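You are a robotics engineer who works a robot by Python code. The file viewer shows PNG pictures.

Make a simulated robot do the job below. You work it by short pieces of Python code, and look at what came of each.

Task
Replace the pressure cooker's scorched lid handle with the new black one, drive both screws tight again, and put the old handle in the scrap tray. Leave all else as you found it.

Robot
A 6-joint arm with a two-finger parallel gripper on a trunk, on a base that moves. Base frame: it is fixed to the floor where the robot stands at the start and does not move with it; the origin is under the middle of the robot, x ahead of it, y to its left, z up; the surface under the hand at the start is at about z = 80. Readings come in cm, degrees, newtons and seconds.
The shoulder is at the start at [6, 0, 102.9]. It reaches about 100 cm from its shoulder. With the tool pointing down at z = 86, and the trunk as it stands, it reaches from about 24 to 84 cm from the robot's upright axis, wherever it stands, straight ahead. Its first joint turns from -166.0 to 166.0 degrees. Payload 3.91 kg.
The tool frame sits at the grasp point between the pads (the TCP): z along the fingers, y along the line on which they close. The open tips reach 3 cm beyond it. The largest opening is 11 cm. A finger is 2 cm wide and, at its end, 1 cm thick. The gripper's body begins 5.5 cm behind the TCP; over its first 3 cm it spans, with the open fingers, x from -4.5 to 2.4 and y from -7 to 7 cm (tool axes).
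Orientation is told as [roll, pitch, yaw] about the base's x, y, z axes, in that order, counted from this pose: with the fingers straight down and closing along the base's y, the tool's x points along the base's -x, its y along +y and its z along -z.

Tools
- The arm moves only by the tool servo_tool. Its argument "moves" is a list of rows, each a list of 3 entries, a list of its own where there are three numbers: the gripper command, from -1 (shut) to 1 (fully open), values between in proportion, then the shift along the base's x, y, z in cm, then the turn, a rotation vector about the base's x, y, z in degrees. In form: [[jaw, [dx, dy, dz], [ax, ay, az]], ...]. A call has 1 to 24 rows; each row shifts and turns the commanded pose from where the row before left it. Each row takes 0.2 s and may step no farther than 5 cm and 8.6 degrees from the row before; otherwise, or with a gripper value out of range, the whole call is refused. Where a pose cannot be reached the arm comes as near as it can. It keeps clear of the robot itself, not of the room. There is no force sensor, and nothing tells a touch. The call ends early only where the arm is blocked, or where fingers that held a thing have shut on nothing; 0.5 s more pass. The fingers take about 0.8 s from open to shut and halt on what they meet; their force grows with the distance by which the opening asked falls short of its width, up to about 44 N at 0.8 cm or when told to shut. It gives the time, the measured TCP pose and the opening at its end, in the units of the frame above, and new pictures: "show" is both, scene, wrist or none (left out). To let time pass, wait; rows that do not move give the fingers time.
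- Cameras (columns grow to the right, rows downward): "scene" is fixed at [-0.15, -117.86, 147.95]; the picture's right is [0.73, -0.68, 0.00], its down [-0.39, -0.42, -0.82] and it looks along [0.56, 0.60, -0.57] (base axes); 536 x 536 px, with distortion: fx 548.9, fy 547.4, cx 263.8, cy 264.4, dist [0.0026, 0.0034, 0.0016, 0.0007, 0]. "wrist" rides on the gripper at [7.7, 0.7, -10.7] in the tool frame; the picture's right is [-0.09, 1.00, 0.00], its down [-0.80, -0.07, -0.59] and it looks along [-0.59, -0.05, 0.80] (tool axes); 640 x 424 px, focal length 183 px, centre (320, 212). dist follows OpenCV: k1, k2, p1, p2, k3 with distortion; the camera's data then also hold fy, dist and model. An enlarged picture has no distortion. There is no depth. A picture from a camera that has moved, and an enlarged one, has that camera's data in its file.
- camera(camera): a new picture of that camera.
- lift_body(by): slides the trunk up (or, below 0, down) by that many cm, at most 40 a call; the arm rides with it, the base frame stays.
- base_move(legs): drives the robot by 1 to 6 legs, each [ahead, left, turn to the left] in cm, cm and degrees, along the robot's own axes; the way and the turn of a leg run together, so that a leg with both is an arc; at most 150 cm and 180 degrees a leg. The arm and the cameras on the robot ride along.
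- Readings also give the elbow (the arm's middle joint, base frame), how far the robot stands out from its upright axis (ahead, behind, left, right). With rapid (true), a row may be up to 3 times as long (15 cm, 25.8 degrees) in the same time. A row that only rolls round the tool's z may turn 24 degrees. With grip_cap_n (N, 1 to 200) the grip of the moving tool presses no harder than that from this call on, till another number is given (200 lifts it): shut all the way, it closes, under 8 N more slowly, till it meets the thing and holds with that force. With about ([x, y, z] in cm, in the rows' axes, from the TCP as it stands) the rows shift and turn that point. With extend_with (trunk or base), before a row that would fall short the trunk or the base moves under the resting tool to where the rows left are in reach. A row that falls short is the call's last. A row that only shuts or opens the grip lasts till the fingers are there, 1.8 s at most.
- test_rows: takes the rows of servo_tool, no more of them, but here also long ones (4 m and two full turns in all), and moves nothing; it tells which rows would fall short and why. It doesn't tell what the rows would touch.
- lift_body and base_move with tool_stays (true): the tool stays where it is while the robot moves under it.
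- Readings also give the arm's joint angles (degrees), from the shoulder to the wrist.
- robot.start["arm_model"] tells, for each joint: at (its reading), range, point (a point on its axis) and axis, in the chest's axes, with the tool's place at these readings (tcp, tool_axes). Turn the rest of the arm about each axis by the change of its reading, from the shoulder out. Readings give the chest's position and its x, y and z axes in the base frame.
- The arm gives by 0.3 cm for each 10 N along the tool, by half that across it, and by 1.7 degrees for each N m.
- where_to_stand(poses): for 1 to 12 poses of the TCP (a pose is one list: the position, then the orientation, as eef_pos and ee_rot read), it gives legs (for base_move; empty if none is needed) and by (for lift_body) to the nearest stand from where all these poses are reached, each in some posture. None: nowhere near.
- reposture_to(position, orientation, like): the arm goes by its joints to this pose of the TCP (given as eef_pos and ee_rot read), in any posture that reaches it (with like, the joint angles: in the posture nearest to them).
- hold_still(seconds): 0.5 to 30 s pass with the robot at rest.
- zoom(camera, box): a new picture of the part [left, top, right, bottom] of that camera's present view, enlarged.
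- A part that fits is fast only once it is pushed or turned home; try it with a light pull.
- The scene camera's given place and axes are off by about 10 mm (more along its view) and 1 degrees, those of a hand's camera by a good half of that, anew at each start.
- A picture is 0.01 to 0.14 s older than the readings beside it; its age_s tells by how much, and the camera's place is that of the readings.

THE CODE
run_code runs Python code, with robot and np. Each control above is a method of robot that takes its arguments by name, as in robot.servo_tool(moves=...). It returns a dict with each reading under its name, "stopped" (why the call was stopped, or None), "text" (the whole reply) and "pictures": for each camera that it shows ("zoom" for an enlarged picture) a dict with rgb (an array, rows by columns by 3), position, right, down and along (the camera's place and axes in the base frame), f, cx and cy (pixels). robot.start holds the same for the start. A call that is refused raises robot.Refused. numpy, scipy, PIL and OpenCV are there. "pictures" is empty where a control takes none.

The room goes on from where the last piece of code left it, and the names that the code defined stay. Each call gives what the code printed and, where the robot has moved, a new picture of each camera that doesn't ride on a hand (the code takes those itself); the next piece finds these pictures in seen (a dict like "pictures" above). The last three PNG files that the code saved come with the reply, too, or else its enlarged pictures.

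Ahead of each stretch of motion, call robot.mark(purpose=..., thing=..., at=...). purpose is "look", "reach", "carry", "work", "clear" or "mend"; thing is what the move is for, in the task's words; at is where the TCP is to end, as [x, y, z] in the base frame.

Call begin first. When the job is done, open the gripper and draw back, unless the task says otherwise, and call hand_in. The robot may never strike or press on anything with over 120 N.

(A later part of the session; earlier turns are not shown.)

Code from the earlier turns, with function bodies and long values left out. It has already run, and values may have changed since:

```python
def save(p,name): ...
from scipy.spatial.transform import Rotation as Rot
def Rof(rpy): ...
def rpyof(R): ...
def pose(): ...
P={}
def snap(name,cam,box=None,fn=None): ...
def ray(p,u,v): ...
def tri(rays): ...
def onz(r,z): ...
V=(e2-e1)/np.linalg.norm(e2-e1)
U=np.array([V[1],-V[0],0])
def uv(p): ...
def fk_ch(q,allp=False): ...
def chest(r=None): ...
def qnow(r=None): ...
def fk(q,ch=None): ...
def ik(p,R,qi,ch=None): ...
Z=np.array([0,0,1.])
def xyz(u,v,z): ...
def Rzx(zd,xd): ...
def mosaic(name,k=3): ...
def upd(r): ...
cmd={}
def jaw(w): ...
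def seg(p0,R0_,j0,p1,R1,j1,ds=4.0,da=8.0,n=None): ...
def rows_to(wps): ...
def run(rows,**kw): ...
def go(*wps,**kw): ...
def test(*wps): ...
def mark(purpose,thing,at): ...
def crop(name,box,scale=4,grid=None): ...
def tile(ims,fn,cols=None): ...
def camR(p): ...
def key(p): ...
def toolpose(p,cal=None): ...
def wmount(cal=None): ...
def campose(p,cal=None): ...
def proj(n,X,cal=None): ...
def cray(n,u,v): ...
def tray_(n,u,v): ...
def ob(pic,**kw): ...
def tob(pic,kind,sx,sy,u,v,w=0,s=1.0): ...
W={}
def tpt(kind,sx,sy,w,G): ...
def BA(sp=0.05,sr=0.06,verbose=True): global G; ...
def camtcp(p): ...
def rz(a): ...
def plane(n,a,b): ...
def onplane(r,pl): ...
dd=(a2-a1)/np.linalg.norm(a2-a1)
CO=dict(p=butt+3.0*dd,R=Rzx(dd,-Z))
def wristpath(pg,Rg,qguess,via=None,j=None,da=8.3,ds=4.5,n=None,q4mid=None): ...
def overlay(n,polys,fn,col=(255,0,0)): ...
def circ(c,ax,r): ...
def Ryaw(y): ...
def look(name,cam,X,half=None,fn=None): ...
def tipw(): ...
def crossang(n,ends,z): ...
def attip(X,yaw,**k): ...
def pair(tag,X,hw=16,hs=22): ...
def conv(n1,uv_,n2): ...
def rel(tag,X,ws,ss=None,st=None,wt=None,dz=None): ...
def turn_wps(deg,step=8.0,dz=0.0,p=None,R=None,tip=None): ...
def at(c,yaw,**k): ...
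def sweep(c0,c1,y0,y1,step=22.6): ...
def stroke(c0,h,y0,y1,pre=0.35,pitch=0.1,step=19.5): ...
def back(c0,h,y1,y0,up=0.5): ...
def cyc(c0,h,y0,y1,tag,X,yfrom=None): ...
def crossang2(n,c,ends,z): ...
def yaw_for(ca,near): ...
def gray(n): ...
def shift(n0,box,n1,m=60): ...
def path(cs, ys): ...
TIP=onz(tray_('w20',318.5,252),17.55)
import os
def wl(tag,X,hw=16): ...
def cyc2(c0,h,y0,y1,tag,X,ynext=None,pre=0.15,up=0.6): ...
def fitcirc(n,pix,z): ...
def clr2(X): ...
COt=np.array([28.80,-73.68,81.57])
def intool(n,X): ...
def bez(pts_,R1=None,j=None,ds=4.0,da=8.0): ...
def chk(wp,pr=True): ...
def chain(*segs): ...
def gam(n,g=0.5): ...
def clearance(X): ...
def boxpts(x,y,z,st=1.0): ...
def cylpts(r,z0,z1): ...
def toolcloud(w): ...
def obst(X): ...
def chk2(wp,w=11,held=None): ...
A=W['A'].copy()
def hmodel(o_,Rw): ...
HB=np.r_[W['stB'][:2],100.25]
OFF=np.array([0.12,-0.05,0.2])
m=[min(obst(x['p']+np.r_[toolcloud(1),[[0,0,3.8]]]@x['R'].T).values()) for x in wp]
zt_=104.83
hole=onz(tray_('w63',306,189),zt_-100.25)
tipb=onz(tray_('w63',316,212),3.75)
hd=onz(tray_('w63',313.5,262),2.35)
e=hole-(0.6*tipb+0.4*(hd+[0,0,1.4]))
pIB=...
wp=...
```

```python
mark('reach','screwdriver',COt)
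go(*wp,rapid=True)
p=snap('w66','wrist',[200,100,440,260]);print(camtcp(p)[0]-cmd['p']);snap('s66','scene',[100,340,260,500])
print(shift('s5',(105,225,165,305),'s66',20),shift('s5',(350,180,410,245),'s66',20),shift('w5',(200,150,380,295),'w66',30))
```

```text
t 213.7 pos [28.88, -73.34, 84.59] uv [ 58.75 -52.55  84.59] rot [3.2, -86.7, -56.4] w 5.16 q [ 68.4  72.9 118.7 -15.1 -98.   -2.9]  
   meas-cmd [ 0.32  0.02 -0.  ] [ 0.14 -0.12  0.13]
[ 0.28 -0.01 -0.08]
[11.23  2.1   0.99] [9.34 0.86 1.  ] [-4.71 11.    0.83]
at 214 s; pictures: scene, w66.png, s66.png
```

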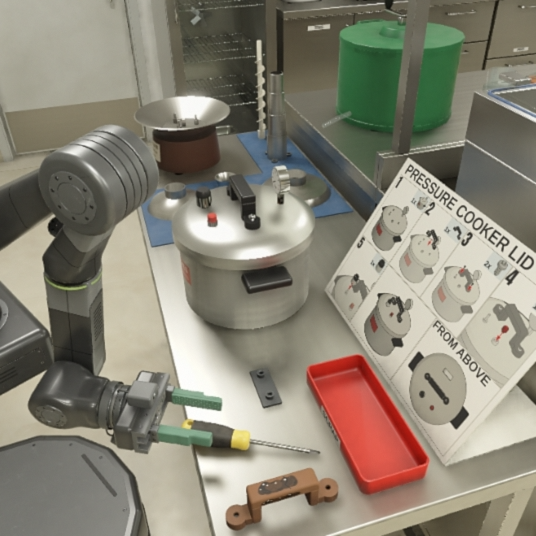

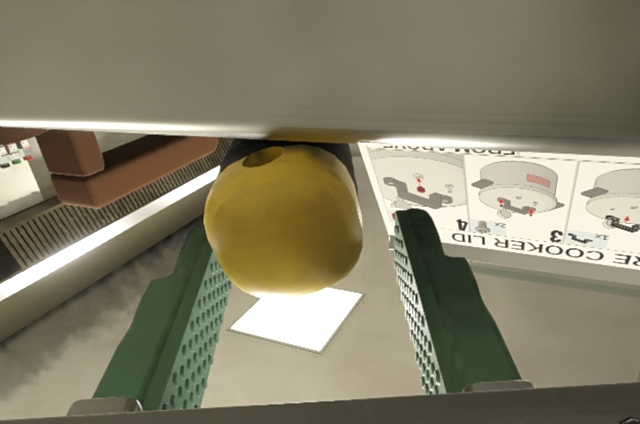

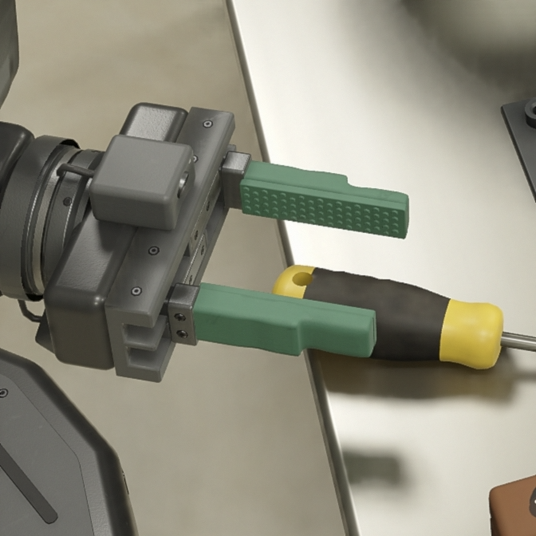

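```python
cmd['p']=cmd['p']+np.array([0.28,0.0,-0.04])
COt2=COt+0.1*dd-0.04*Z
go(dict(p=COt2,ds=1.6),dict(j=-1),grip_cap_n=200)
snap('w67','wrist',[200,100,440,260]);look('s67_tip','scene',tipw(),22)
A3=W['A3'].copy()
caA=crossang2('w60',(321,213),[(321.5,195),(342,212),(320,231),(299,213)],A3[2]);caB=crossang2('w65',(311.5,216),[(312,198),(333,215),(311,234),(290,216)],A3[2])
yA=yaw_for(caA,120);print(yA)
wp=chain(dict(p=cmd['p']+3.5*Z,n=1),lambda:wristpath(A3+(17.55+3.5)*Z-0.6*V,Ryaw(yA),[28,25,60,0,95,-yA-28],via=xyz(61,-46,124),da=9.8))
held=np.array([[0,0,z] for z in np.linspace(3,17.6,15)])
chk2(wp,w=3.3,held=held);test(*wp)
```

```text
t 215.5 pos [28.89, -73.72, 81.45] uv [ 58.93 -52.89  81.45] rot [4.9, -86.7, -58.1] w 3.25 q [ 68.7  77.7 115.5 -15.5 -99.5  -3.3]  
   meas-cmd [ 0.03  0.04 -0.07] [ 0.2  -0.21  0.13]
cross [-123.55  151.38   55.02  -31.65] -32.204944667005094
cross [  56.13  -28.95 -123.87  148.07] -32.15750261316941
135.7950553329949
[ 58.92 -52.93  85.02] [ 68.  72. 118. -15. -97.  -3.]  tool table 3.1 arm table 14.3 held table 4.0
[ 59.13 -52.3   88.38] [ 67.  64. 122. -14. -88. -10.]  tool table 6.0 arm table 16.2 held table 6.2
[ 59.39 -51.61  91.65] [ 66.  56. 124. -14. -79. -17.]  tool table 8.9 arm table 18.7 held table 8.5
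[ 59.7  -50.85  94.82] [ 65.  48. 126. -13. -70. -25.]  tool table 11.5 arm table 21.3 held table 10.9
[ 60.07 -50.03  97.87] [ 63.  40. 126. -12. -61. -32.]  tool pot 13.3 arm pot 22.2 held table 13.3
[ 60.5  -49.15 100.8 ] [ 61.  33. 126. -12. -52. -40.]  tool pot 13.1 arm pot 22.4 held table 15.6
[ 61.   -48.18 103.6 ] [ 59.  26. 125. -11. -43. -48.]  tool pot 13.3 arm pot 22.9 held pot 15.6
[ 61.56 -47.14 106.27] [ 57.  21. 123. -10. -33. -56.]  tool pot 13.9 arm pot 23.8 held pot 15.8
[ 62.2  -46.03 108.77] [ 55.  16. 121.  -9. -23. -64.]  tool pot 14.7 arm pot 25.0 held pot 16.0
[ 62.9  -44.84 111.07] [ 52.  11. 118.  -9. -13. -72.]  tool pot 15.5 arm pot 26.3 held pot 16.1
[ 63.66 -43.61 113.14] [ 50.   8. 114.  -8.  -3. -81.]  tool pot 16.0 arm pot 27.9 held pot 15.6
[ 64.47 -42.33 114.98] [ 47.   7. 110.  -7.   7. -89.]  tool pot 16.5 arm pot 29.5 held pot 14.9
[ 65.31 -41.04 116.57] [ 45.   6. 106.  -6.  16. -97.]  tool pot 17.2 arm valves 30.9 held pot 14.2
[ 66.19 -39.73 117.93] [  43.    5.  101.   -6.   25. -104.]  tool pot 17.8 arm valves 32.1 held pot 13.3
[ 67.08 -38.41 119.07] [  41.    6.   97.   -5.   34. -112.]  tool pot 18.4 arm valves 33.2 held pot 12.0
[ 67.99 -37.1  120.01] [  39.    7.   92.   -4.   43. -119.]  tool handle 18.1 arm handle 33.8 held pot 10.7
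[ 68.92 -35.77 120.77] [  38.    9.   86.   -4.   51. -126.]  tool handle 17.5 arm handle 34.3 held pot 9.5
[ 69.87 -34.45 121.36] [  36.   12.   81.   -3.   59. -133.]  tool handle 16.9 arm handle 34.7 held pot 8.6
[ 70.83 -33.12 121.8 ] [  34.   14.   76.   -2.   67. -139.]  tool handle 16.3 arm handle 34.9 held pot 7.4
[ 71.81 -31.79 122.1 ] [  33.   18.   71.   -2.   75. -146.]  tool handle 15.9 arm handle 35.1 held pot 6.3
[ 72.8  -30.44 122.27] [  32.   21.   65.   -1.   83. -152.]  tool handle 15.6 arm handle 35.2 held pot 5.7
[ 73.81 -29.09 122.31] [  30.   25.   60.   -1.   90. -158.]  tool handle 15.4 arm gauge 34.9 held handle 4.2
[ 74.84 -27.72 122.24] [  29.   29.   54.   -0.   97. -164.]  tool gauge 14.7 arm gauge 34.1 held handle 2.6
would fall short: row 17, 18, 19, 20, 21, 22, 23 (row 17: joint 4 at its end (1 is at the shoulder); short by 1.6 cm and 8.0 degrees; another posture of the arm reaches the last pose; with extend_with the robot looks for a place from which the rows are in reach)
at 216 s; pictures: scene, w67.png, s67_tip.png
```

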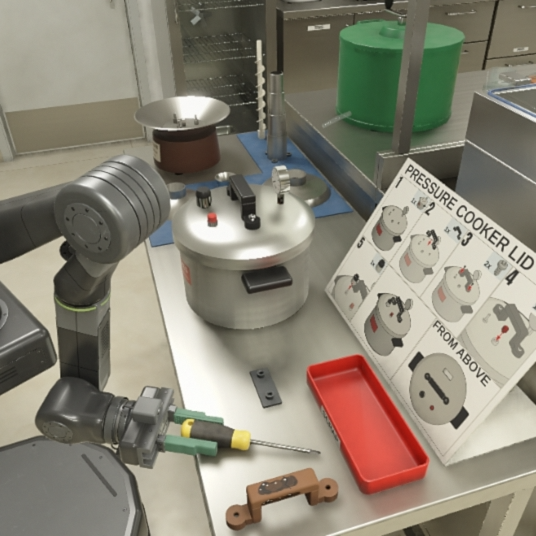

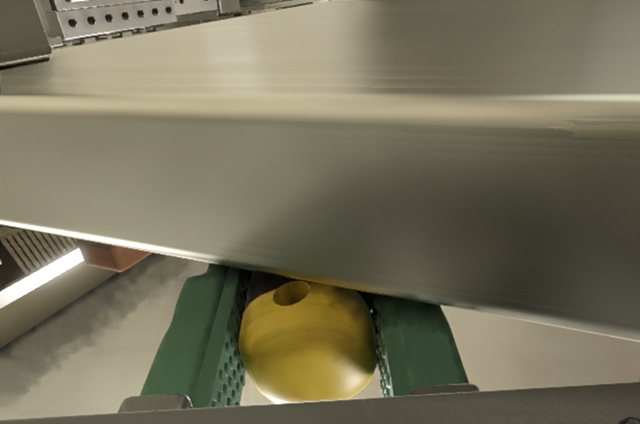

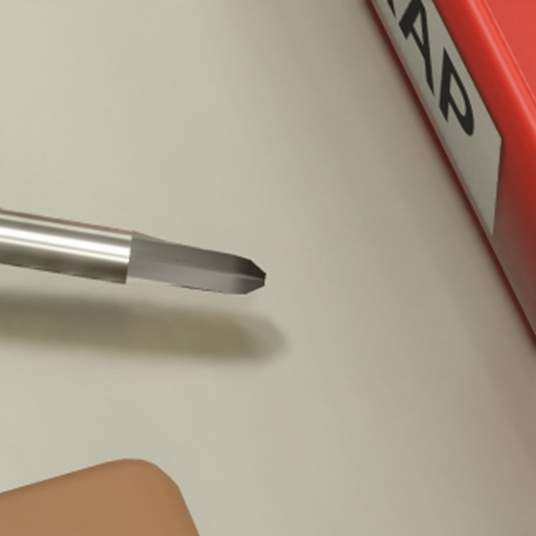

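```python
def robust(wp):
    rows=rows_to(wp);ok=[]
    for dp in([0,0,0],[0.15,0.15,0],[-0.15,-0.15,0]):
        r=[list(x) for x in rows];r[0]=[r[0][0],(np.array(r[0][1])+dp).tolist(),r[0][2]]
        ok.append('every row' in robot.test_rows(moves=r)['text'])
    return ok
cand={}
for n in(18,19,20,21,23):
    w=chain(dict(p=cmd['p']+3.5*Z,n=1),lambda:wristpath(A3+(17.55+3.5)*Z-0.6*V,Ryaw(yA),[28,25,60,0,95,-yA-28],via=xyz(61,-46,124),n=n))
    cand[n]=w;print(n,robust(w),[round(x['q'][4],1) for x in w[1:] if abs(x['q'][4])<13])
```

```text
18 [False, True, False] [np.float64(-5.3), np.float64(6.6)]
19 [False, True, False] [np.float64(-10.4), np.float64(1.0), np.float64(12.2)]
20 [False, True, False] [np.float64(-4.1), np.float64(6.6)]
21 [False, True, False] [np.float64(-8.7), np.float64(1.6), np.float64(11.6)]
23 [False, True, False] [np.float64(-7.4), np.float64(2.0), np.float64(11.2)]
at 216 s; pictures: scene
```

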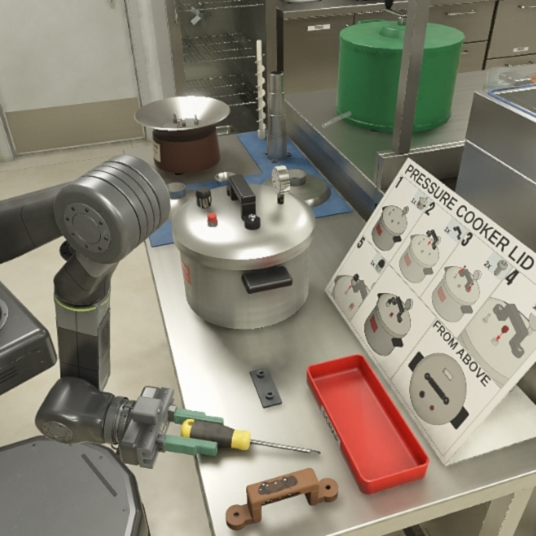

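```python
def centre(wp):
    k=int(np.argmin([abs(x['q'][4]) if 'q' in x else 999 for x in wp]));a=np.radians(-wp[k]['q'][0]);lat=np.array([-np.sin(a),np.cos(a),0]);N=len(wp)
    def mod(s):
        wts=np.interp(np.arange(N),[-1,max(k-2,0),min(k+2,N-2),N-1],[0,1,1,0]);return [dict(x,p=x['p']+s*w*lat) for x,w in zip(wp,wts)]
    S=np.arange(-1.0,1.01,0.1);ok=np.array(['every row' in robot.test_rows(moves=rows_to(mod(s)))['text'] for s in S]);print(S[ok])
    return mod(S[ok].mean()) if ok.any() else None
wp=centre(cand[20])
if wp:
    mark('carry','screwdriver',A3+17.6*Z)
    go(*wp,rapid=True)
    go(dict(p=A3+1.2*Z-Ryaw(yA)@TIP,R=Ryaw(yA),n=2))
    pair('68',A+0.5*Z)
```

```text
[0.2 0.3 0.4 0.5 0.6 0.7]
t 220.3 pos [54.2, -58.41, 122.2] uv [ 74.66 -27.84 122.2 ] rot [0.0, 0.1, 135.7] w 3.25 q [  29.2   28.1   54.7    0.    97.  -164.6]  
   meas-cmd [-0.21 -0.02 -0.04] [-0.07 -0.07 -0.1 ]
t 221.8 pos [54.43, -57.88, 119.87] uv [ 74.63 -27.26 119.87] rot [0.0, 0.0, 135.7] w 3.25 q [  28.5   28.1   58.4    0.    93.5 -163.9]  
   meas-cmd [-0.37 -0.04 -0.07] [ 0.  -0.  -0.1]
camtcp-cmd [-0.3   0.05 -0.13]
at 222 s; pictures: scene, pair68.png
```

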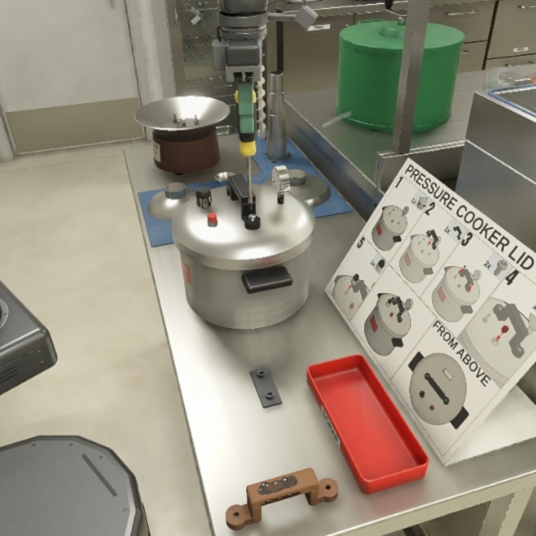

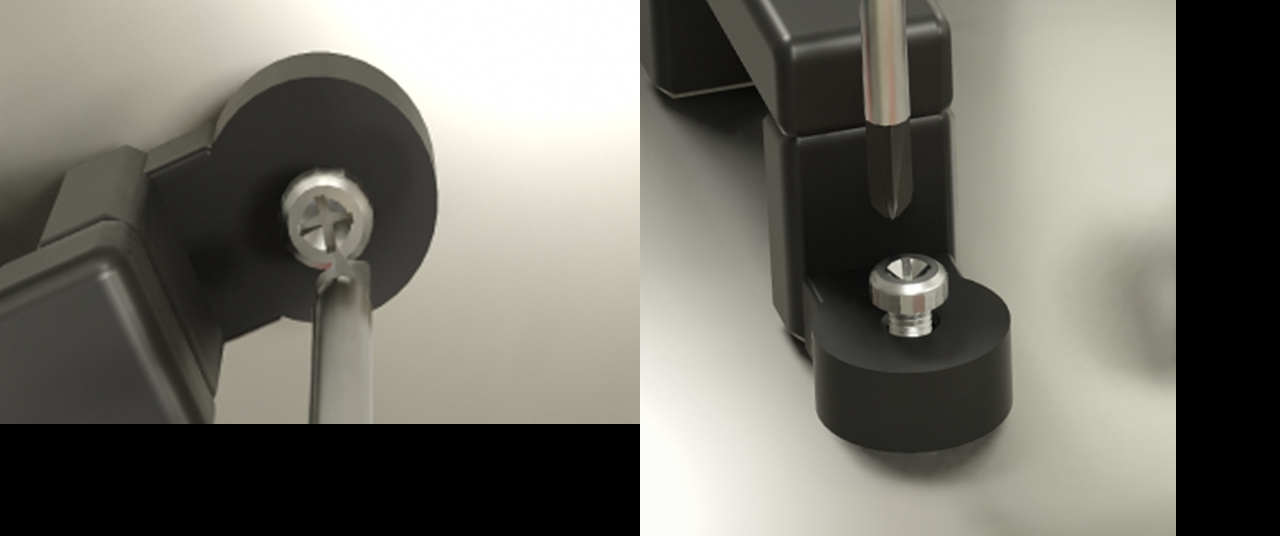

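```python
TIPPIX=('w68',(345.5,265))
d=rel('68',A3,(326,222),(268.5,269),(252,219))
t=tri([tray_('w68',345.5,265),tray_('s68',252,219)]);print(t)
TIP=onz(tray_('w68',345.5,265),17.6);print(TIP)
ca=crossang2('w68',(326,222),[(322,196),(354,216),(298,228)],A3[2]);yA=yaw_for(ca,130);print(yA)
cA=cmd['p']+cmd['R']@TIP-d-0.5*Z;h=0.5
mark('work','near screw',A+17.2*Z)
go(at(cA+(h+0.15)*Z,yA,n=2));pair('69',A+0.5*Z)
```

```text
wt [345.5 265. ] tip-target [-0.31  0.    0.93] res [ 0.04 -1.82 -2.3  -0.64]
(array([-0.07,  0.  , 17.74]), [0.05, 0.05])
[-0.07  0.   17.6 ]
cross [ -40.86 -127.7    52.3 ] -38.7539737197748
129.2460262802252
t 222.6 pos [54.8, -57.89, 118.99] uv [ 74.96 -27.1  118.99] rot [0.2, -0.1, 129.1] w 3.25 q [  28.3   28.7   58.8    0.    92.6 -157.3]  
   meas-cmd [-0.3  -0.04 -0.16] [-0.05  0.22 -0.15]
camtcp-cmd [-0.25 -0.04 -0.27]
at 223 s; pictures: scene, pair69.png
```

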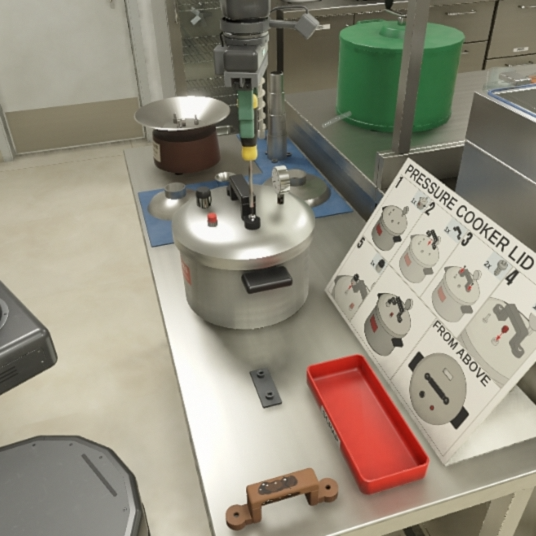

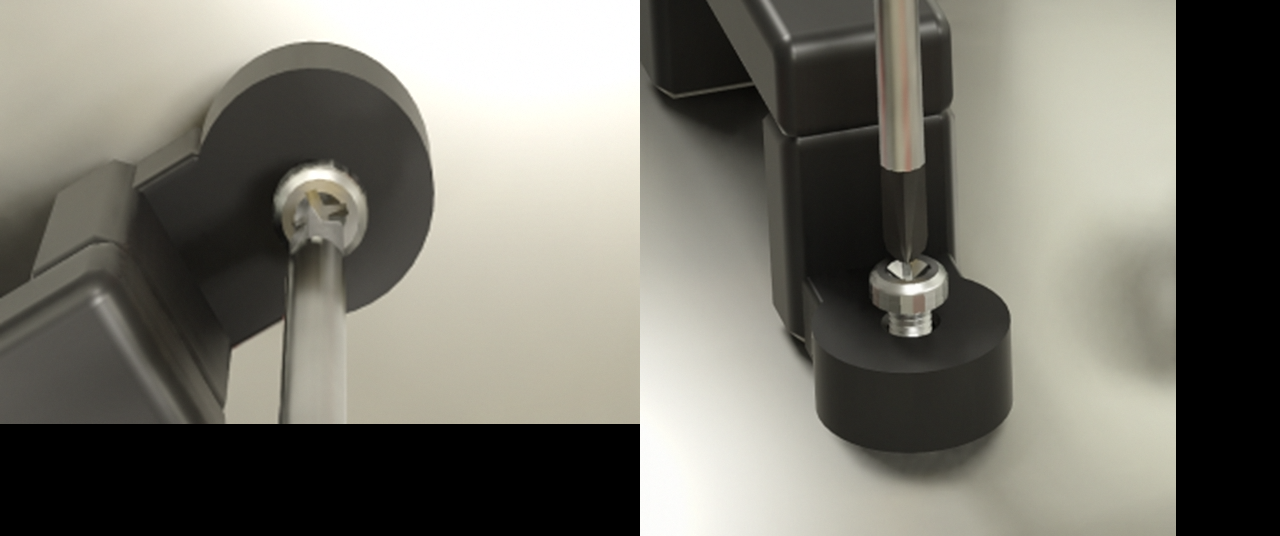

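```python
cA=cA+0.04*U+0.06*Z
wp,h=stroke(cA,0.5,yA,-195,pre=0.25,step=17)
go(*wp,rapid=True);pair('70',A+0.5*Z)
print(shift('s68',(232,272,308,306),'s70'))
```

```text
t 227.6 pos [54.83, -57.87, 118.51] uv [ 74.98 -27.07 118.51] rot [0.2, -0.2, 165.2] w 3.25 q [ 28.1  28.8  59.6  -0.2  91.7 166.9]  
   meas-cmd [-0.33 -0.04  0.19] [-0.14  0.24  0.2 ]
camtcp-cmd [-0.24  0.09  0.14]
[0.03 5.97 0.88]
at 228 s; pictures: scene, pair70.png
```

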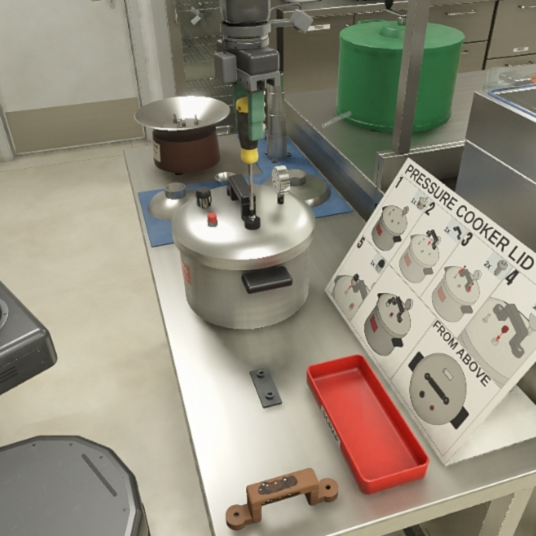

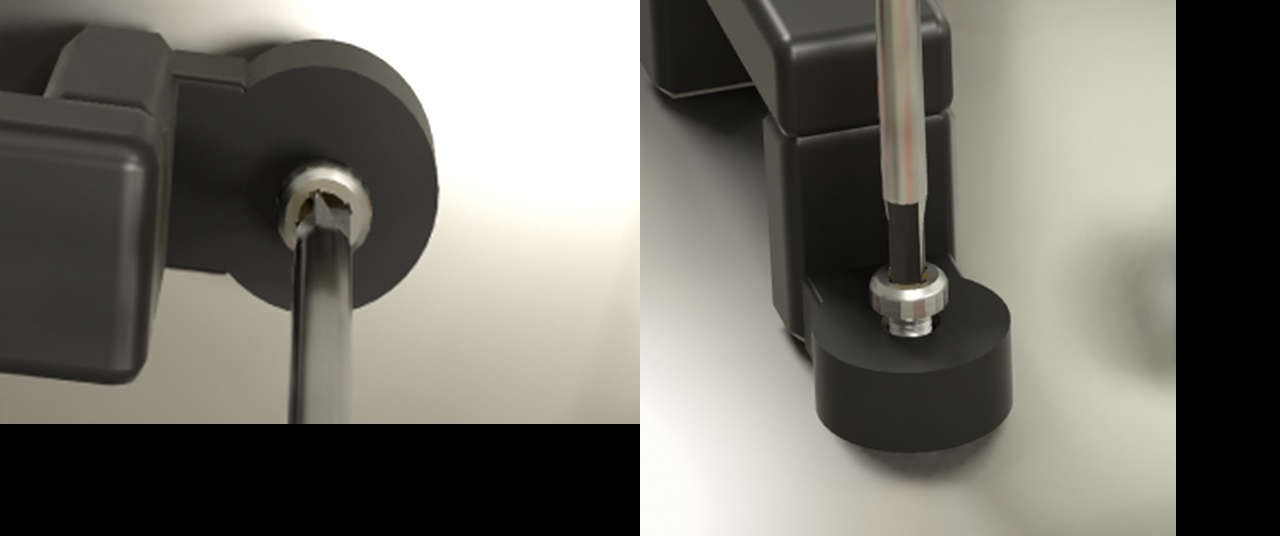

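```python
def hA(n): 
    s=shift('s68',(232,262,308,300),n);return s,0.51-s[1]/62
go(*back(cA,h,-195,77,up=0.5),rapid=True);pair('71',A+0.5*Z);print(h,hA('s71'))
```

```text
t 231.2 pos [54.85, -57.86, 119.66] uv [ 75.   -27.05 119.66] rot [0.2, 0.1, 77.1] w 3.25 q [  28.2   28.5   58.3   -0.2   93.3 -105.2]  
   meas-cmd [-0.22  0.03  0.19] [-0.05  0.22  0.1 ]
camtcp-cmd [-0.28  0.16 -0.1 ]
0.4099316593666041 (array([-0.52,  6.02,  0.74]), np.float64(0.41289666768043276))
at 231 s; pictures: scene, pair71.png
```

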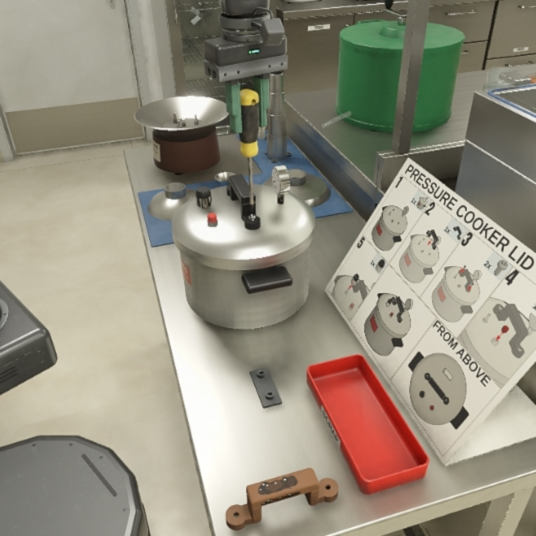

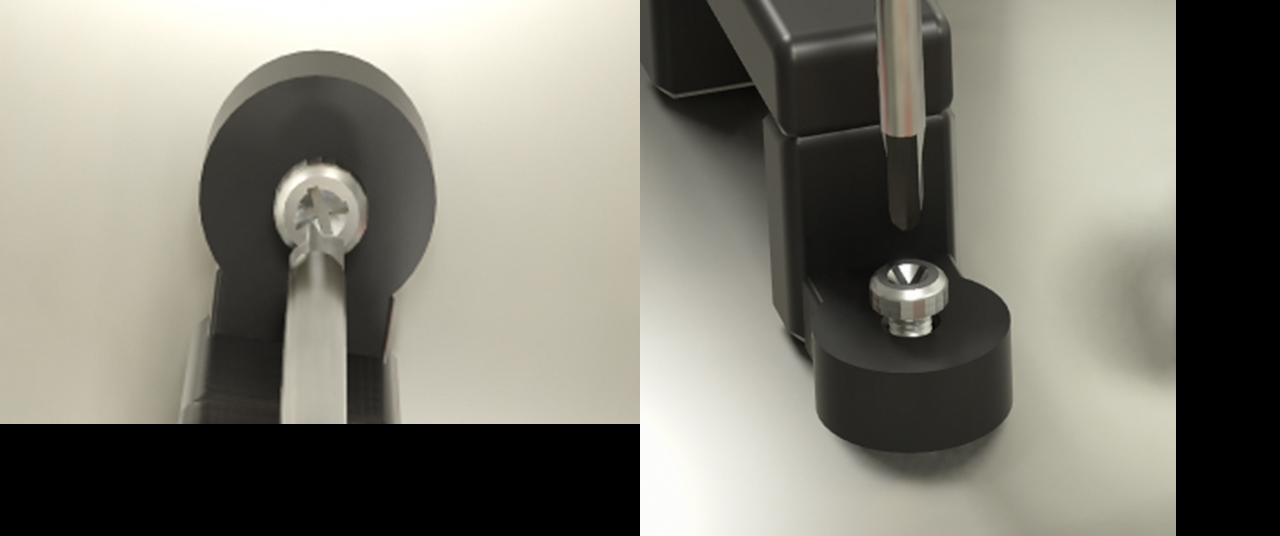

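```python
def autoA(tag):
    st=np.array([265,230.])+shift('s71',(235,100,295,240),'s'+tag,40)[:2];ss=np.array([268.5,275])+shift('s71',(230,258,310,312),'s'+tag,40)[:2]
    ws=np.array([321,211.])+shift('w71',(272,160,370,215),'w'+tag,60)[:2]
    hh=0.41-(ss[1]-275)/62;d=rel(tag,A+hh*Z,ws,ss,st);print('head',round(hh,3));return hh,d
ims=[];tag='71'
for nt in('72','73','74'):
    h,d=autoA(tag)
    if np.hypot(d[0],d[1])>0.25:break
    c_=cmd['p']+cmd['R']@TIP-d-h*Z;cA=np.r_[0.5*(cA+c_)[:2],c_[2]]
    wp,h=stroke(cA,h,77,-195,pre=0.28,step=20)
    go(*wp,rapid=True);go(*back(cA,h,-195,77,up=0.45),rapid=True);pair(nt,A+0.5*Z);os.remove('pair'+nt+'.png');ims+=['w'+nt,'s'+nt];tag=nt
h,d=autoA(tag);tile(ims,'a.png',2)
```

```text
wt [319.  238.6] tip-target [0.06 0.11 0.65] res [-0.29 -0.14 -0.4  -0.04]
head 0.41
t 234.9 pos [54.76, -57.88, 118.52] uv [ 74.92 -27.11 118.52] rot [-0.1, 0.0, 165.3] w 3.25 q [ 28.3  28.7  59.8   0.1  91.5 166.5]  
   meas-cmd [-0.37  0.01  0.45] [ 0.1  -0.03  0.3 ]
t 238.5 pos [54.81, -57.96, 119.03] uv [ 75.01 -27.16 119.03] rot [0.2, 0.1, 76.8] w 3.25 q [  28.3   28.7   58.7   -0.2   92.7 -104.9]  
   meas-cmd [-0.23 -0.02 -0.17] [-0.05  0.22 -0.2 ]
camtcp-cmd [-0.21  0.18 -0.18]
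wt [319. 212.] tip-target [0.07 0.04 0.32] res [-0.5  -0.25 -0.7  -0.07]
head 0.333
t 242.4 pos [54.66, -57.95, 118.28] uv [ 74.87 -27.22 118.28] rot [-0.1, 0.1, 165.3] w 3.25 q [ 28.4  28.7  59.8   0.1  91.4 166.6]  
   meas-cmd [-0.43 -0.04  0.16] [ 0.07 -0.12  0.3 ]
t 245.9 pos [54.73, -58.08, 119.14] uv [ 74.99 -27.3  119.14] rot [0.1, 0.2, 76.8] w 3.25 q [  28.4   28.6   58.9   -0.1   92.5 -105.1]  
   meas-cmd [-0.28 -0.12 -0.11] [-0.17  0.14 -0.2 ]
camtcp-cmd [-0.18 -0.02 -0.22]
wt [319.  198.8] tip-target [ 0.01 -0.07  0.37] res [-0.27 -0.14 -0.38 -0.04]
head 0.258
t 249.9 pos [54.65, -57.82, 118.43] uv [ 74.8  -27.11 118.43] rot [0.1, 0.2, 165.2] w 3.25 q [ 28.3  28.6  60.2   0.   91.  166.7]  
   meas-cmd [-0.44  0.05  0.3 ] [-0.15 -0.17  0.2 ]
t 253.5 pos [54.74, -57.88, 119.03] uv [ 74.91 -27.12 119.03] rot [0.3, 0.0, 77.0] w 3.25 q [  28.3   28.6   58.9   -0.1   92.7 -105.2]  
   meas-cmd [-0.26  0.05 -0.23] [0.07 0.29 0.  ]
camtcp-cmd [-0.18  0.17 -0.27]
wt [325.59 225.11] tip-target [-0.01  0.07  0.36] res [-0.12 -0.06 -0.17 -0.02]
head 0.186
at 253 s; pictures: scene, a.png
```

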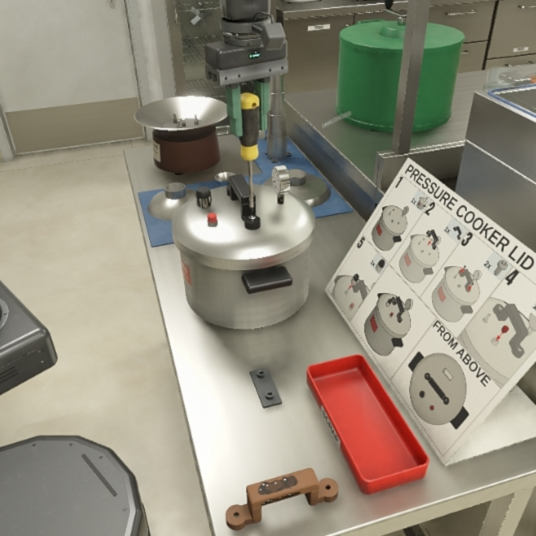

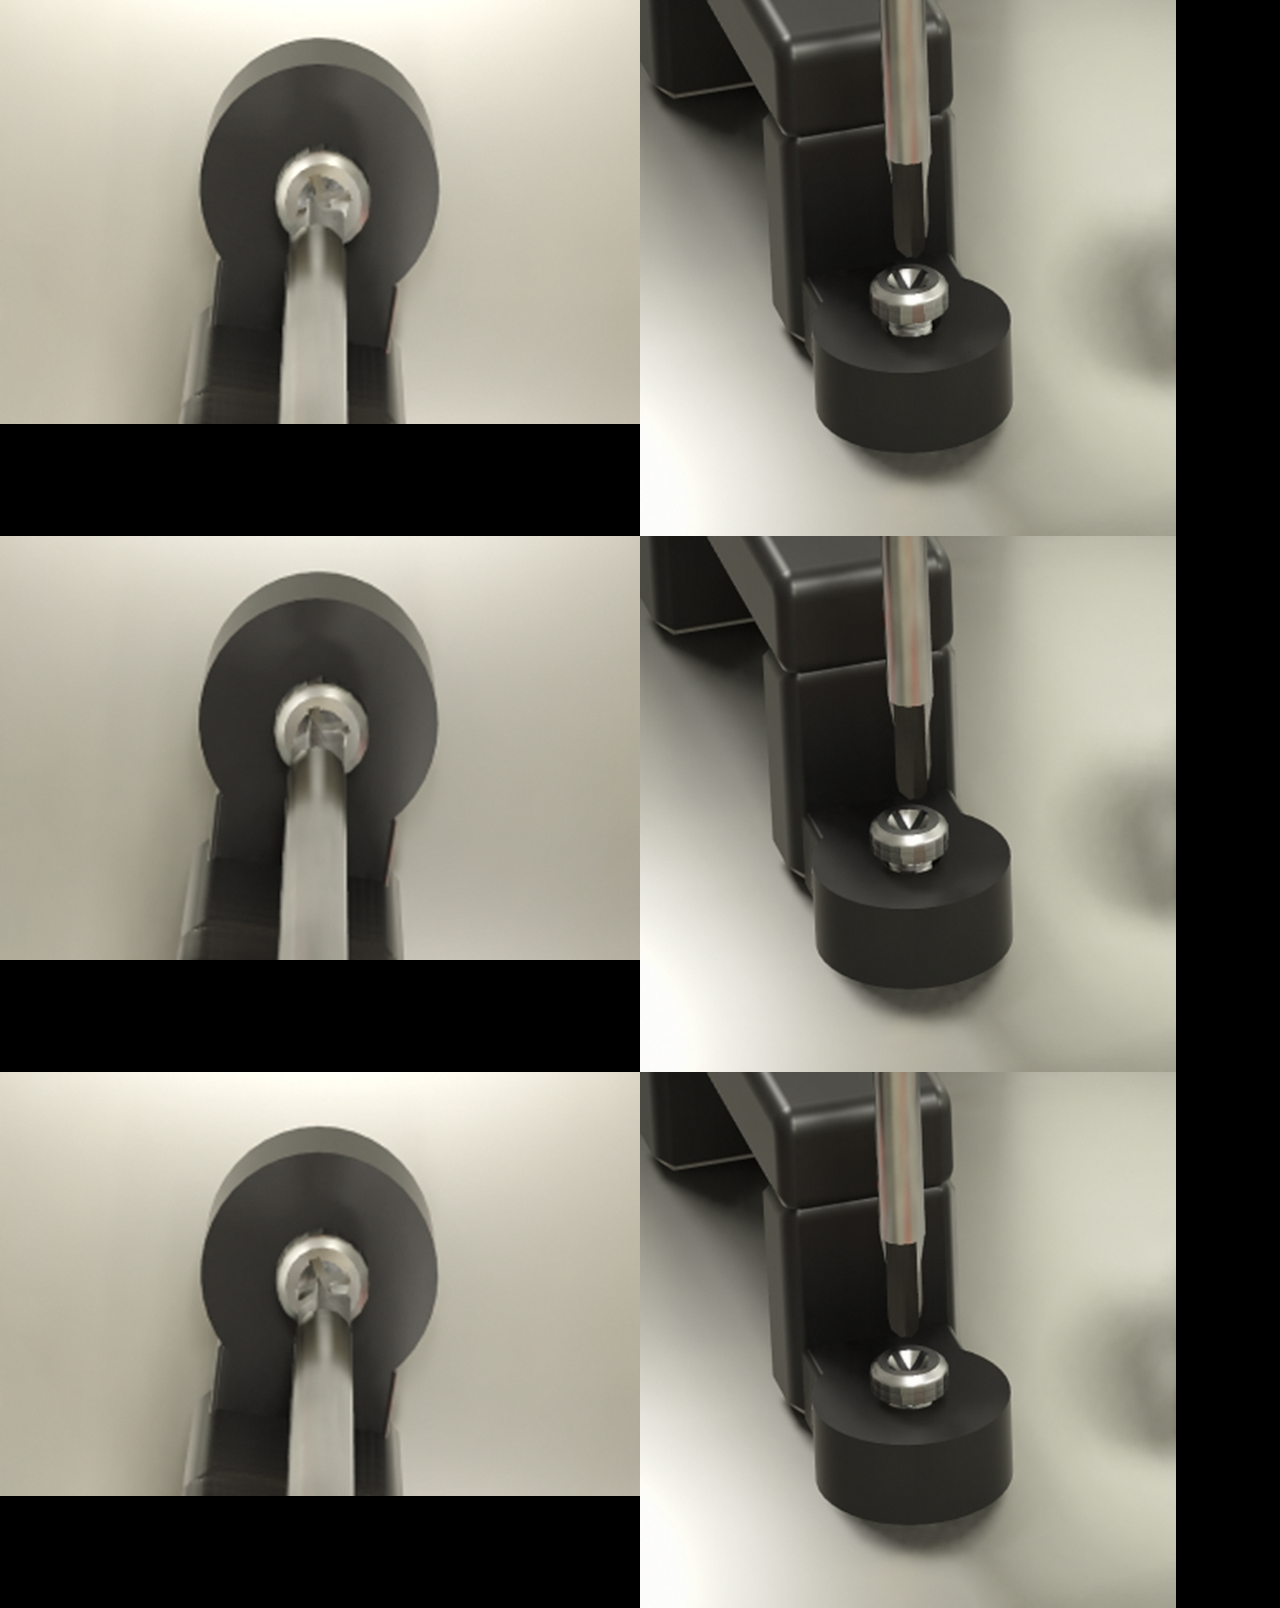

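```python
ims=[]
for nt in('75','76'):
    h,d=autoA(tag)
    if np.hypot(d[0],d[1])>0.25:break
    c_=cmd['p']+cmd['R']@TIP-d-h*Z;cA=0.5*(cA+c_)
    wp,h=stroke(cA,h,77,-195,pre=0.28,step=20)
    go(*wp,rapid=True);go(*back(cA,h,-195,77,up=0.45),rapid=True);pair(nt,A+0.5*Z);os.remove('pair'+nt+'.png');tag=nt
h,d=autoA(tag);tile(['w76','s76','s8'],'a.png')
print(shift('s12',(232,284,308,328),'s76'),shift('s8',(232,288,308,330),'s76'),shift('s8',(232,288,308,330),'s12'))
```

```text
wt [325.59 225.11] tip-target [-0.01  0.07  0.36] res [-0.12 -0.06 -0.17 -0.02]
head 0.186
t 257.3 pos [54.69, -57.83, 118.14] uv [ 74.84 -27.1  118.14] rot [0.1, 0.1, 165.2] w 3.25 q [ 28.3  28.7  60.2   0.   91.  166.7]  
   meas-cmd [-0.4   0.08  0.04] [-0.12 -0.07  0.2 ]
t 260.8 pos [54.55, -58.08, 118.84] uv [ 74.83 -27.39 118.84] rot [0.1, 0.0, 76.9] w 3.25 q [  28.5   28.6   59.2    0.    92.3 -105.2]  
   meas-cmd [-0.45 -0.12 -0.39] [ 0.02  0.1  -0.1 ]
camtcp-cmd [-0.22  0.18 -0.4 ]
Traceback (most recent call last):
  File "code90", line 4, in <module>
    h,d=autoA(tag)
        ~~~~~^^^^^
  File "code89", line 3, in autoA
    st=np.array([265,230.])+shift('s71',(235,100,295,240),'s'+tag,40)[:2];ss=np.array([268.5,275])+shift('s71',(230,258,310,312),'s'+tag,40)[:2]
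                            ~~~~~^^^^^^^^^^^^^^^^^^^^^^^^^^^^^^^^^^^^
  File "code34", line 7, in shift
    return np.array([x+f(*r[y,x-1:x+2])-m,y+f(*r[y-1:y+2,x])-m,r.max()])
                                            ~^^^^^^^^^^^^^^^
TypeError: shift.<locals>.<lambda>() missing 1 required positional argument: 'c'
at 261 s; pictures: scene, 495_zoom.png, 496_zoom.png
```

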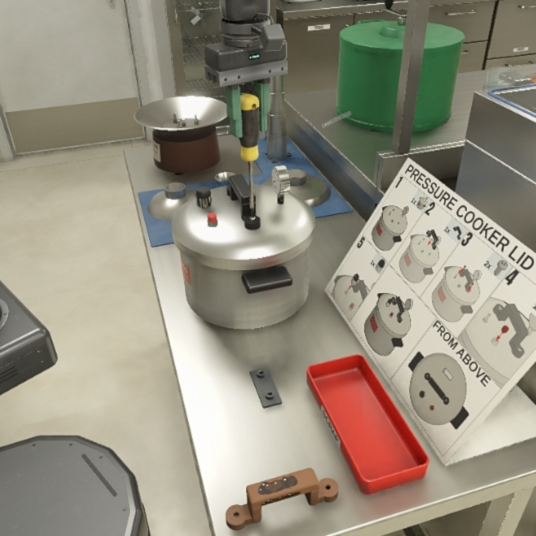

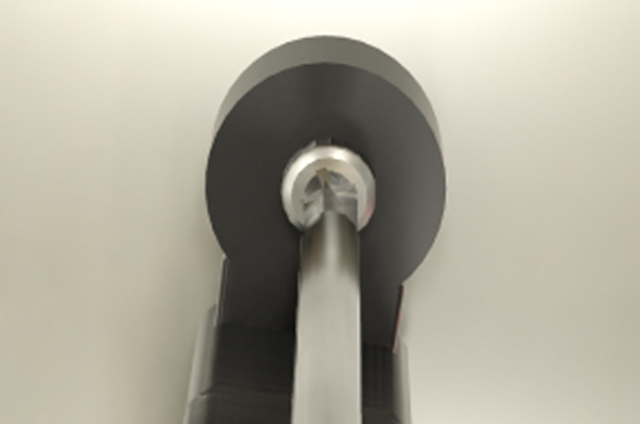

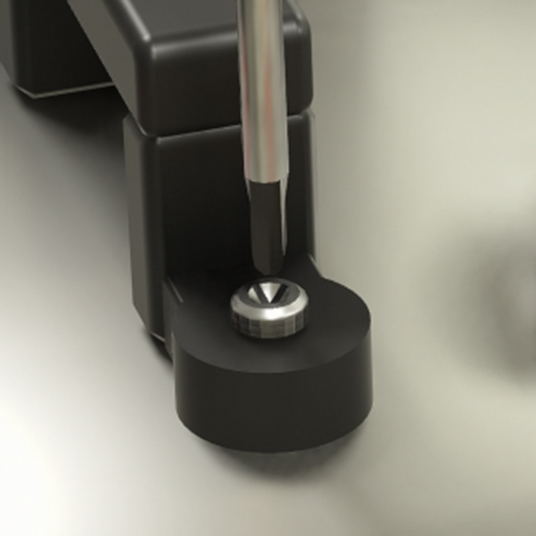

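```python
def autoA(tag):
    st=np.array([265,230.])+shift('s71',(235,100,295,220),'s'+tag,75)[:2];ss=np.array([268.5,275])+shift('s71',(230,258,310,305),'s'+tag,50)[:2]
    ws=np.array([321,211.])+shift('w71',(272,160,370,215),'w'+tag,60)[:2]
    hh=0.41-(ss[1]-275)/62;d=rel(tag,A+hh*Z,ws,ss,st);print('head',round(hh,3),ss,st);return hh,d
h,d=autoA('75')
if np.hypot(d[0],d[1])<0.25:
    c_=cmd['p']+cmd['R']@TIP-d-h*Z;cA=0.5*(cA+c_)
    wp,h=stroke(cA,h,77,-195,pre=0.28,step=20)
    go(*wp,rapid=True);go(*back(cA,h,-195,77,up=0.5),rapid=True);pair('76',A+0.5*Z)
    h,d=autoA('76');print(shift('s8',(232,288,308,325),'s76'))
```

```text
wt [332.3 198.8] tip-target [-0.04 -0.01  0.31] res [-0.75 -0.37 -1.04 -0.1 ]
head 0.11 [269.38 293.58] [268.15 275.79]
t 264.6 pos [54.63, -57.83, 118.22] uv [ 74.79 -27.13 118.22] rot [-0.2, 0.2, 165.2] w 3.25 q [ 28.5  28.7  60.3   0.2  90.8 166.5]  
   meas-cmd [-0.48  0.07  0.12] [ 0.14 -0.24  0.2 ]
t 268.1 pos [54.77, -58.03, 118.98] uv [ 75.   -27.24 118.98] rot [0.1, 0.2, 77.1] w 3.25 q [  28.4   28.6   59.2   -0.1   92.3 -105.3]  
   meas-cmd [-0.25 -0.07 -0.3 ] [-0.17  0.14  0.1 ]
camtcp-cmd [-0.12  0.11 -0.33]
wt [312.49 199.01] tip-target [0.01 0.02 0.42] res [0.17 0.08 0.23 0.02]
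head 0.037 [269.68 298.12] [267.9  271.51]
[-2.79 -1.26  0.8 ]
at 268 s; pictures: scene, pair76.png
```

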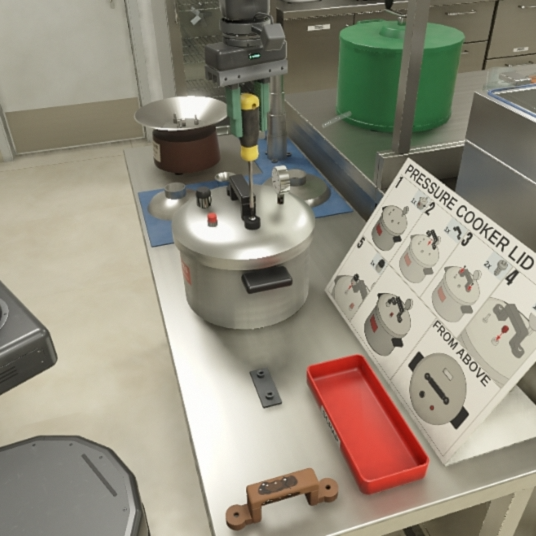

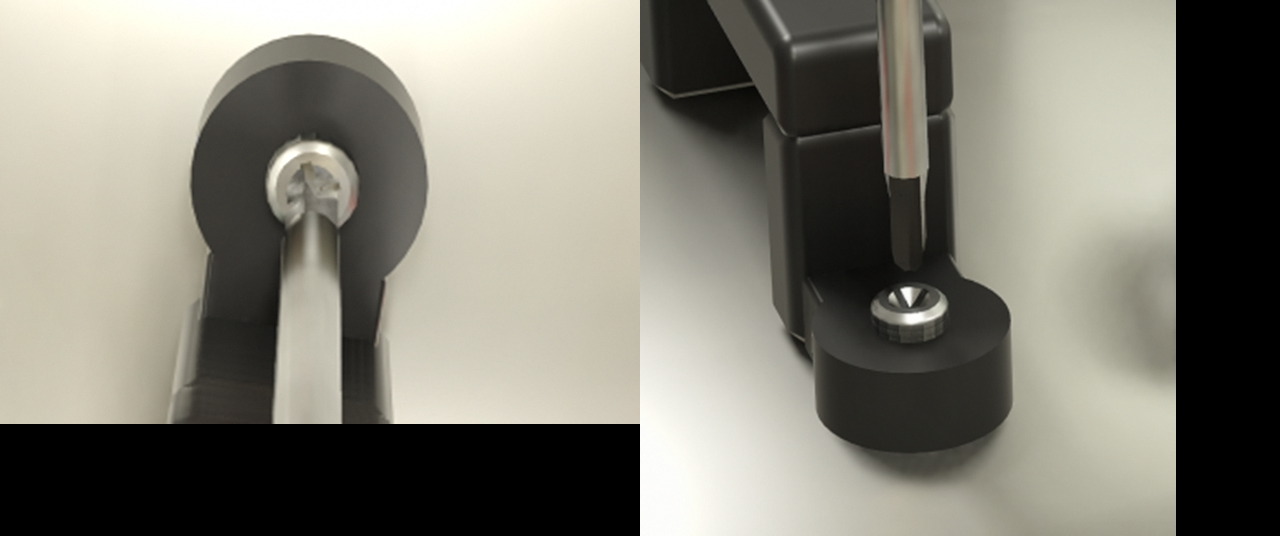

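```python
c_=cmd['p']+cmd['R']@TIP-d-h*Z;cA=0.5*(cA+c_)
wp,h=stroke(cA,h,77,-33,pre=0.55,step=14)
go(*wp,rapid=True);yaw=-33
def tl(tag,X):
    pair(tag,X+0.5*Z);os.remove('pair'+tag+'.png');snap('g'+tag,'wrist',[262,186,368,256]);os.remove('g'+tag+'.png')
    R=camtcp(P['w'+tag])[1];print(tag,'yaw lag',Rot.from_matrix(R@cmd['R'].T).as_rotvec(degrees=True),'j1+j6+yaw',qnow()[0]+qnow()[5]+yaw)
    return [crop('w'+tag,(200,100,440,320),2),crop('s'+tag,(150,180,390,400),2),crop('g'+tag,(80,0,560,424),1)]
ims=tl('77',A)
def more(deg):
    global yaw
    c=cmd['p']+cmd['R']@TIP;r=go(*sweep(c,c-deg/3600*Z,yaw,yaw-deg,7.6));yaw-=deg;return r
more(30);ims+=tl('78',A);print(shift('g77',(200,100,350,210),'g78',60));tile(ims,'a.png',3)
```

```text
t 270.7 pos [54.48, -57.81, 118.04] uv [ 74.64 -27.18 118.04] rot [0.3, -0.2, -32.6] w 3.25 q [28.5 28.4 60.7  0.2 90.6  4.3]  
   meas-cmd [-0.49  0.05  0.2 ] [ 0.14 -0.33  0.4 ]
camtcp-cmd [-0.48  0.05  0.17]
77 yaw lag [ 0.   -0.31  0.38] j1+j6+yaw -0.20000000000000284
t 271.9 pos [54.63, -57.8, 118.1] uv [ 74.77 -27.1  118.1 ] rot [0.1, 0.0, -62.4] w 3.25 q [28.4 28.6 60.5  0.2 90.9 34.2]  
   meas-cmd [-0.37  0.03  0.27] [ 0.05 -0.09  0.6 ]
camtcp-cmd [-0.3   0.14  0.24]
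78 yaw lag [ 0.04 -0.21  0.54] j1+j6+yaw -0.3999999999999986
[1.28 0.03 0.91]
at 272 s; pictures: scene, a.png
```

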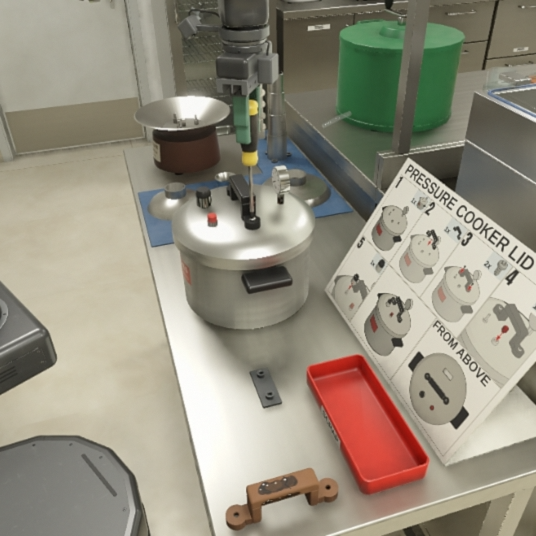

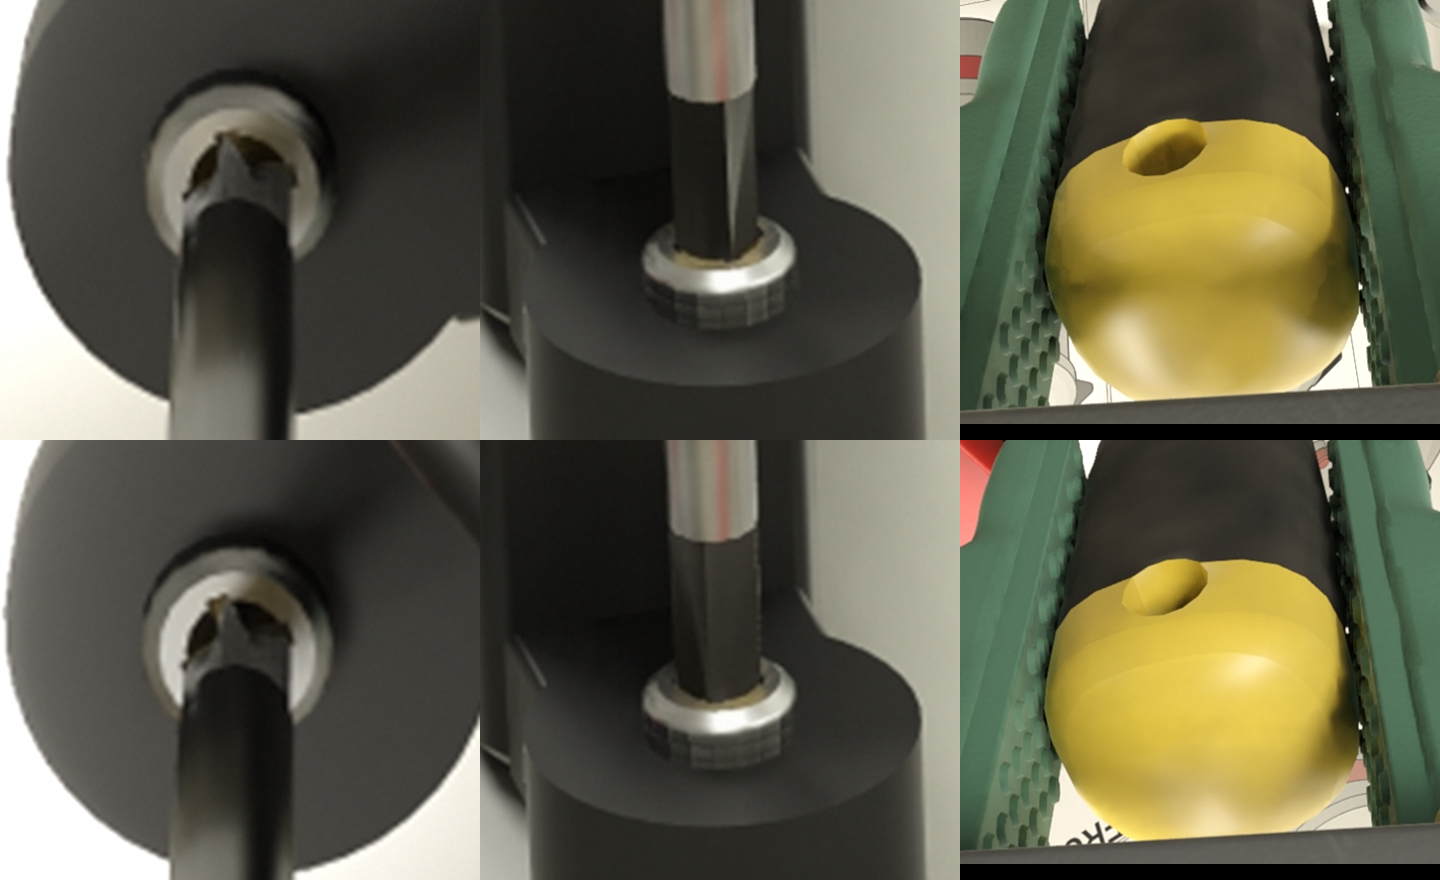

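```python
more(20);ims=ims[3:]+tl('79',A);print(shift('g77',(200,100,350,210),'g79',60));tile(ims,'a.png',3)
print(shift('s55',(170,340,380,470),'s78',20),shift('s55',(170,340,380,470),'s79',20))
```

```text
t 272.8 pos [54.48, -57.69, 118.14] uv [ 74.59 -27.07 118.14] rot [0.5, -0.1, -82.2] w 3.25 q [28.3 28.3 60.9  0.1 90.4 54. ]  
   meas-cmd [-0.54  0.13  0.31] [-0.03 -0.51  0.8 ]
camtcp-cmd [-0.35  0.28  0.16]
79 yaw lag [-0.18 -0.37  0.82] j1+j6+yaw -0.7000000000000028
[0.93 0.01 0.88]
[2.44 0.69 0.92] [2.45 0.67 0.92]
at 273 s; pictures: scene, a.png
```

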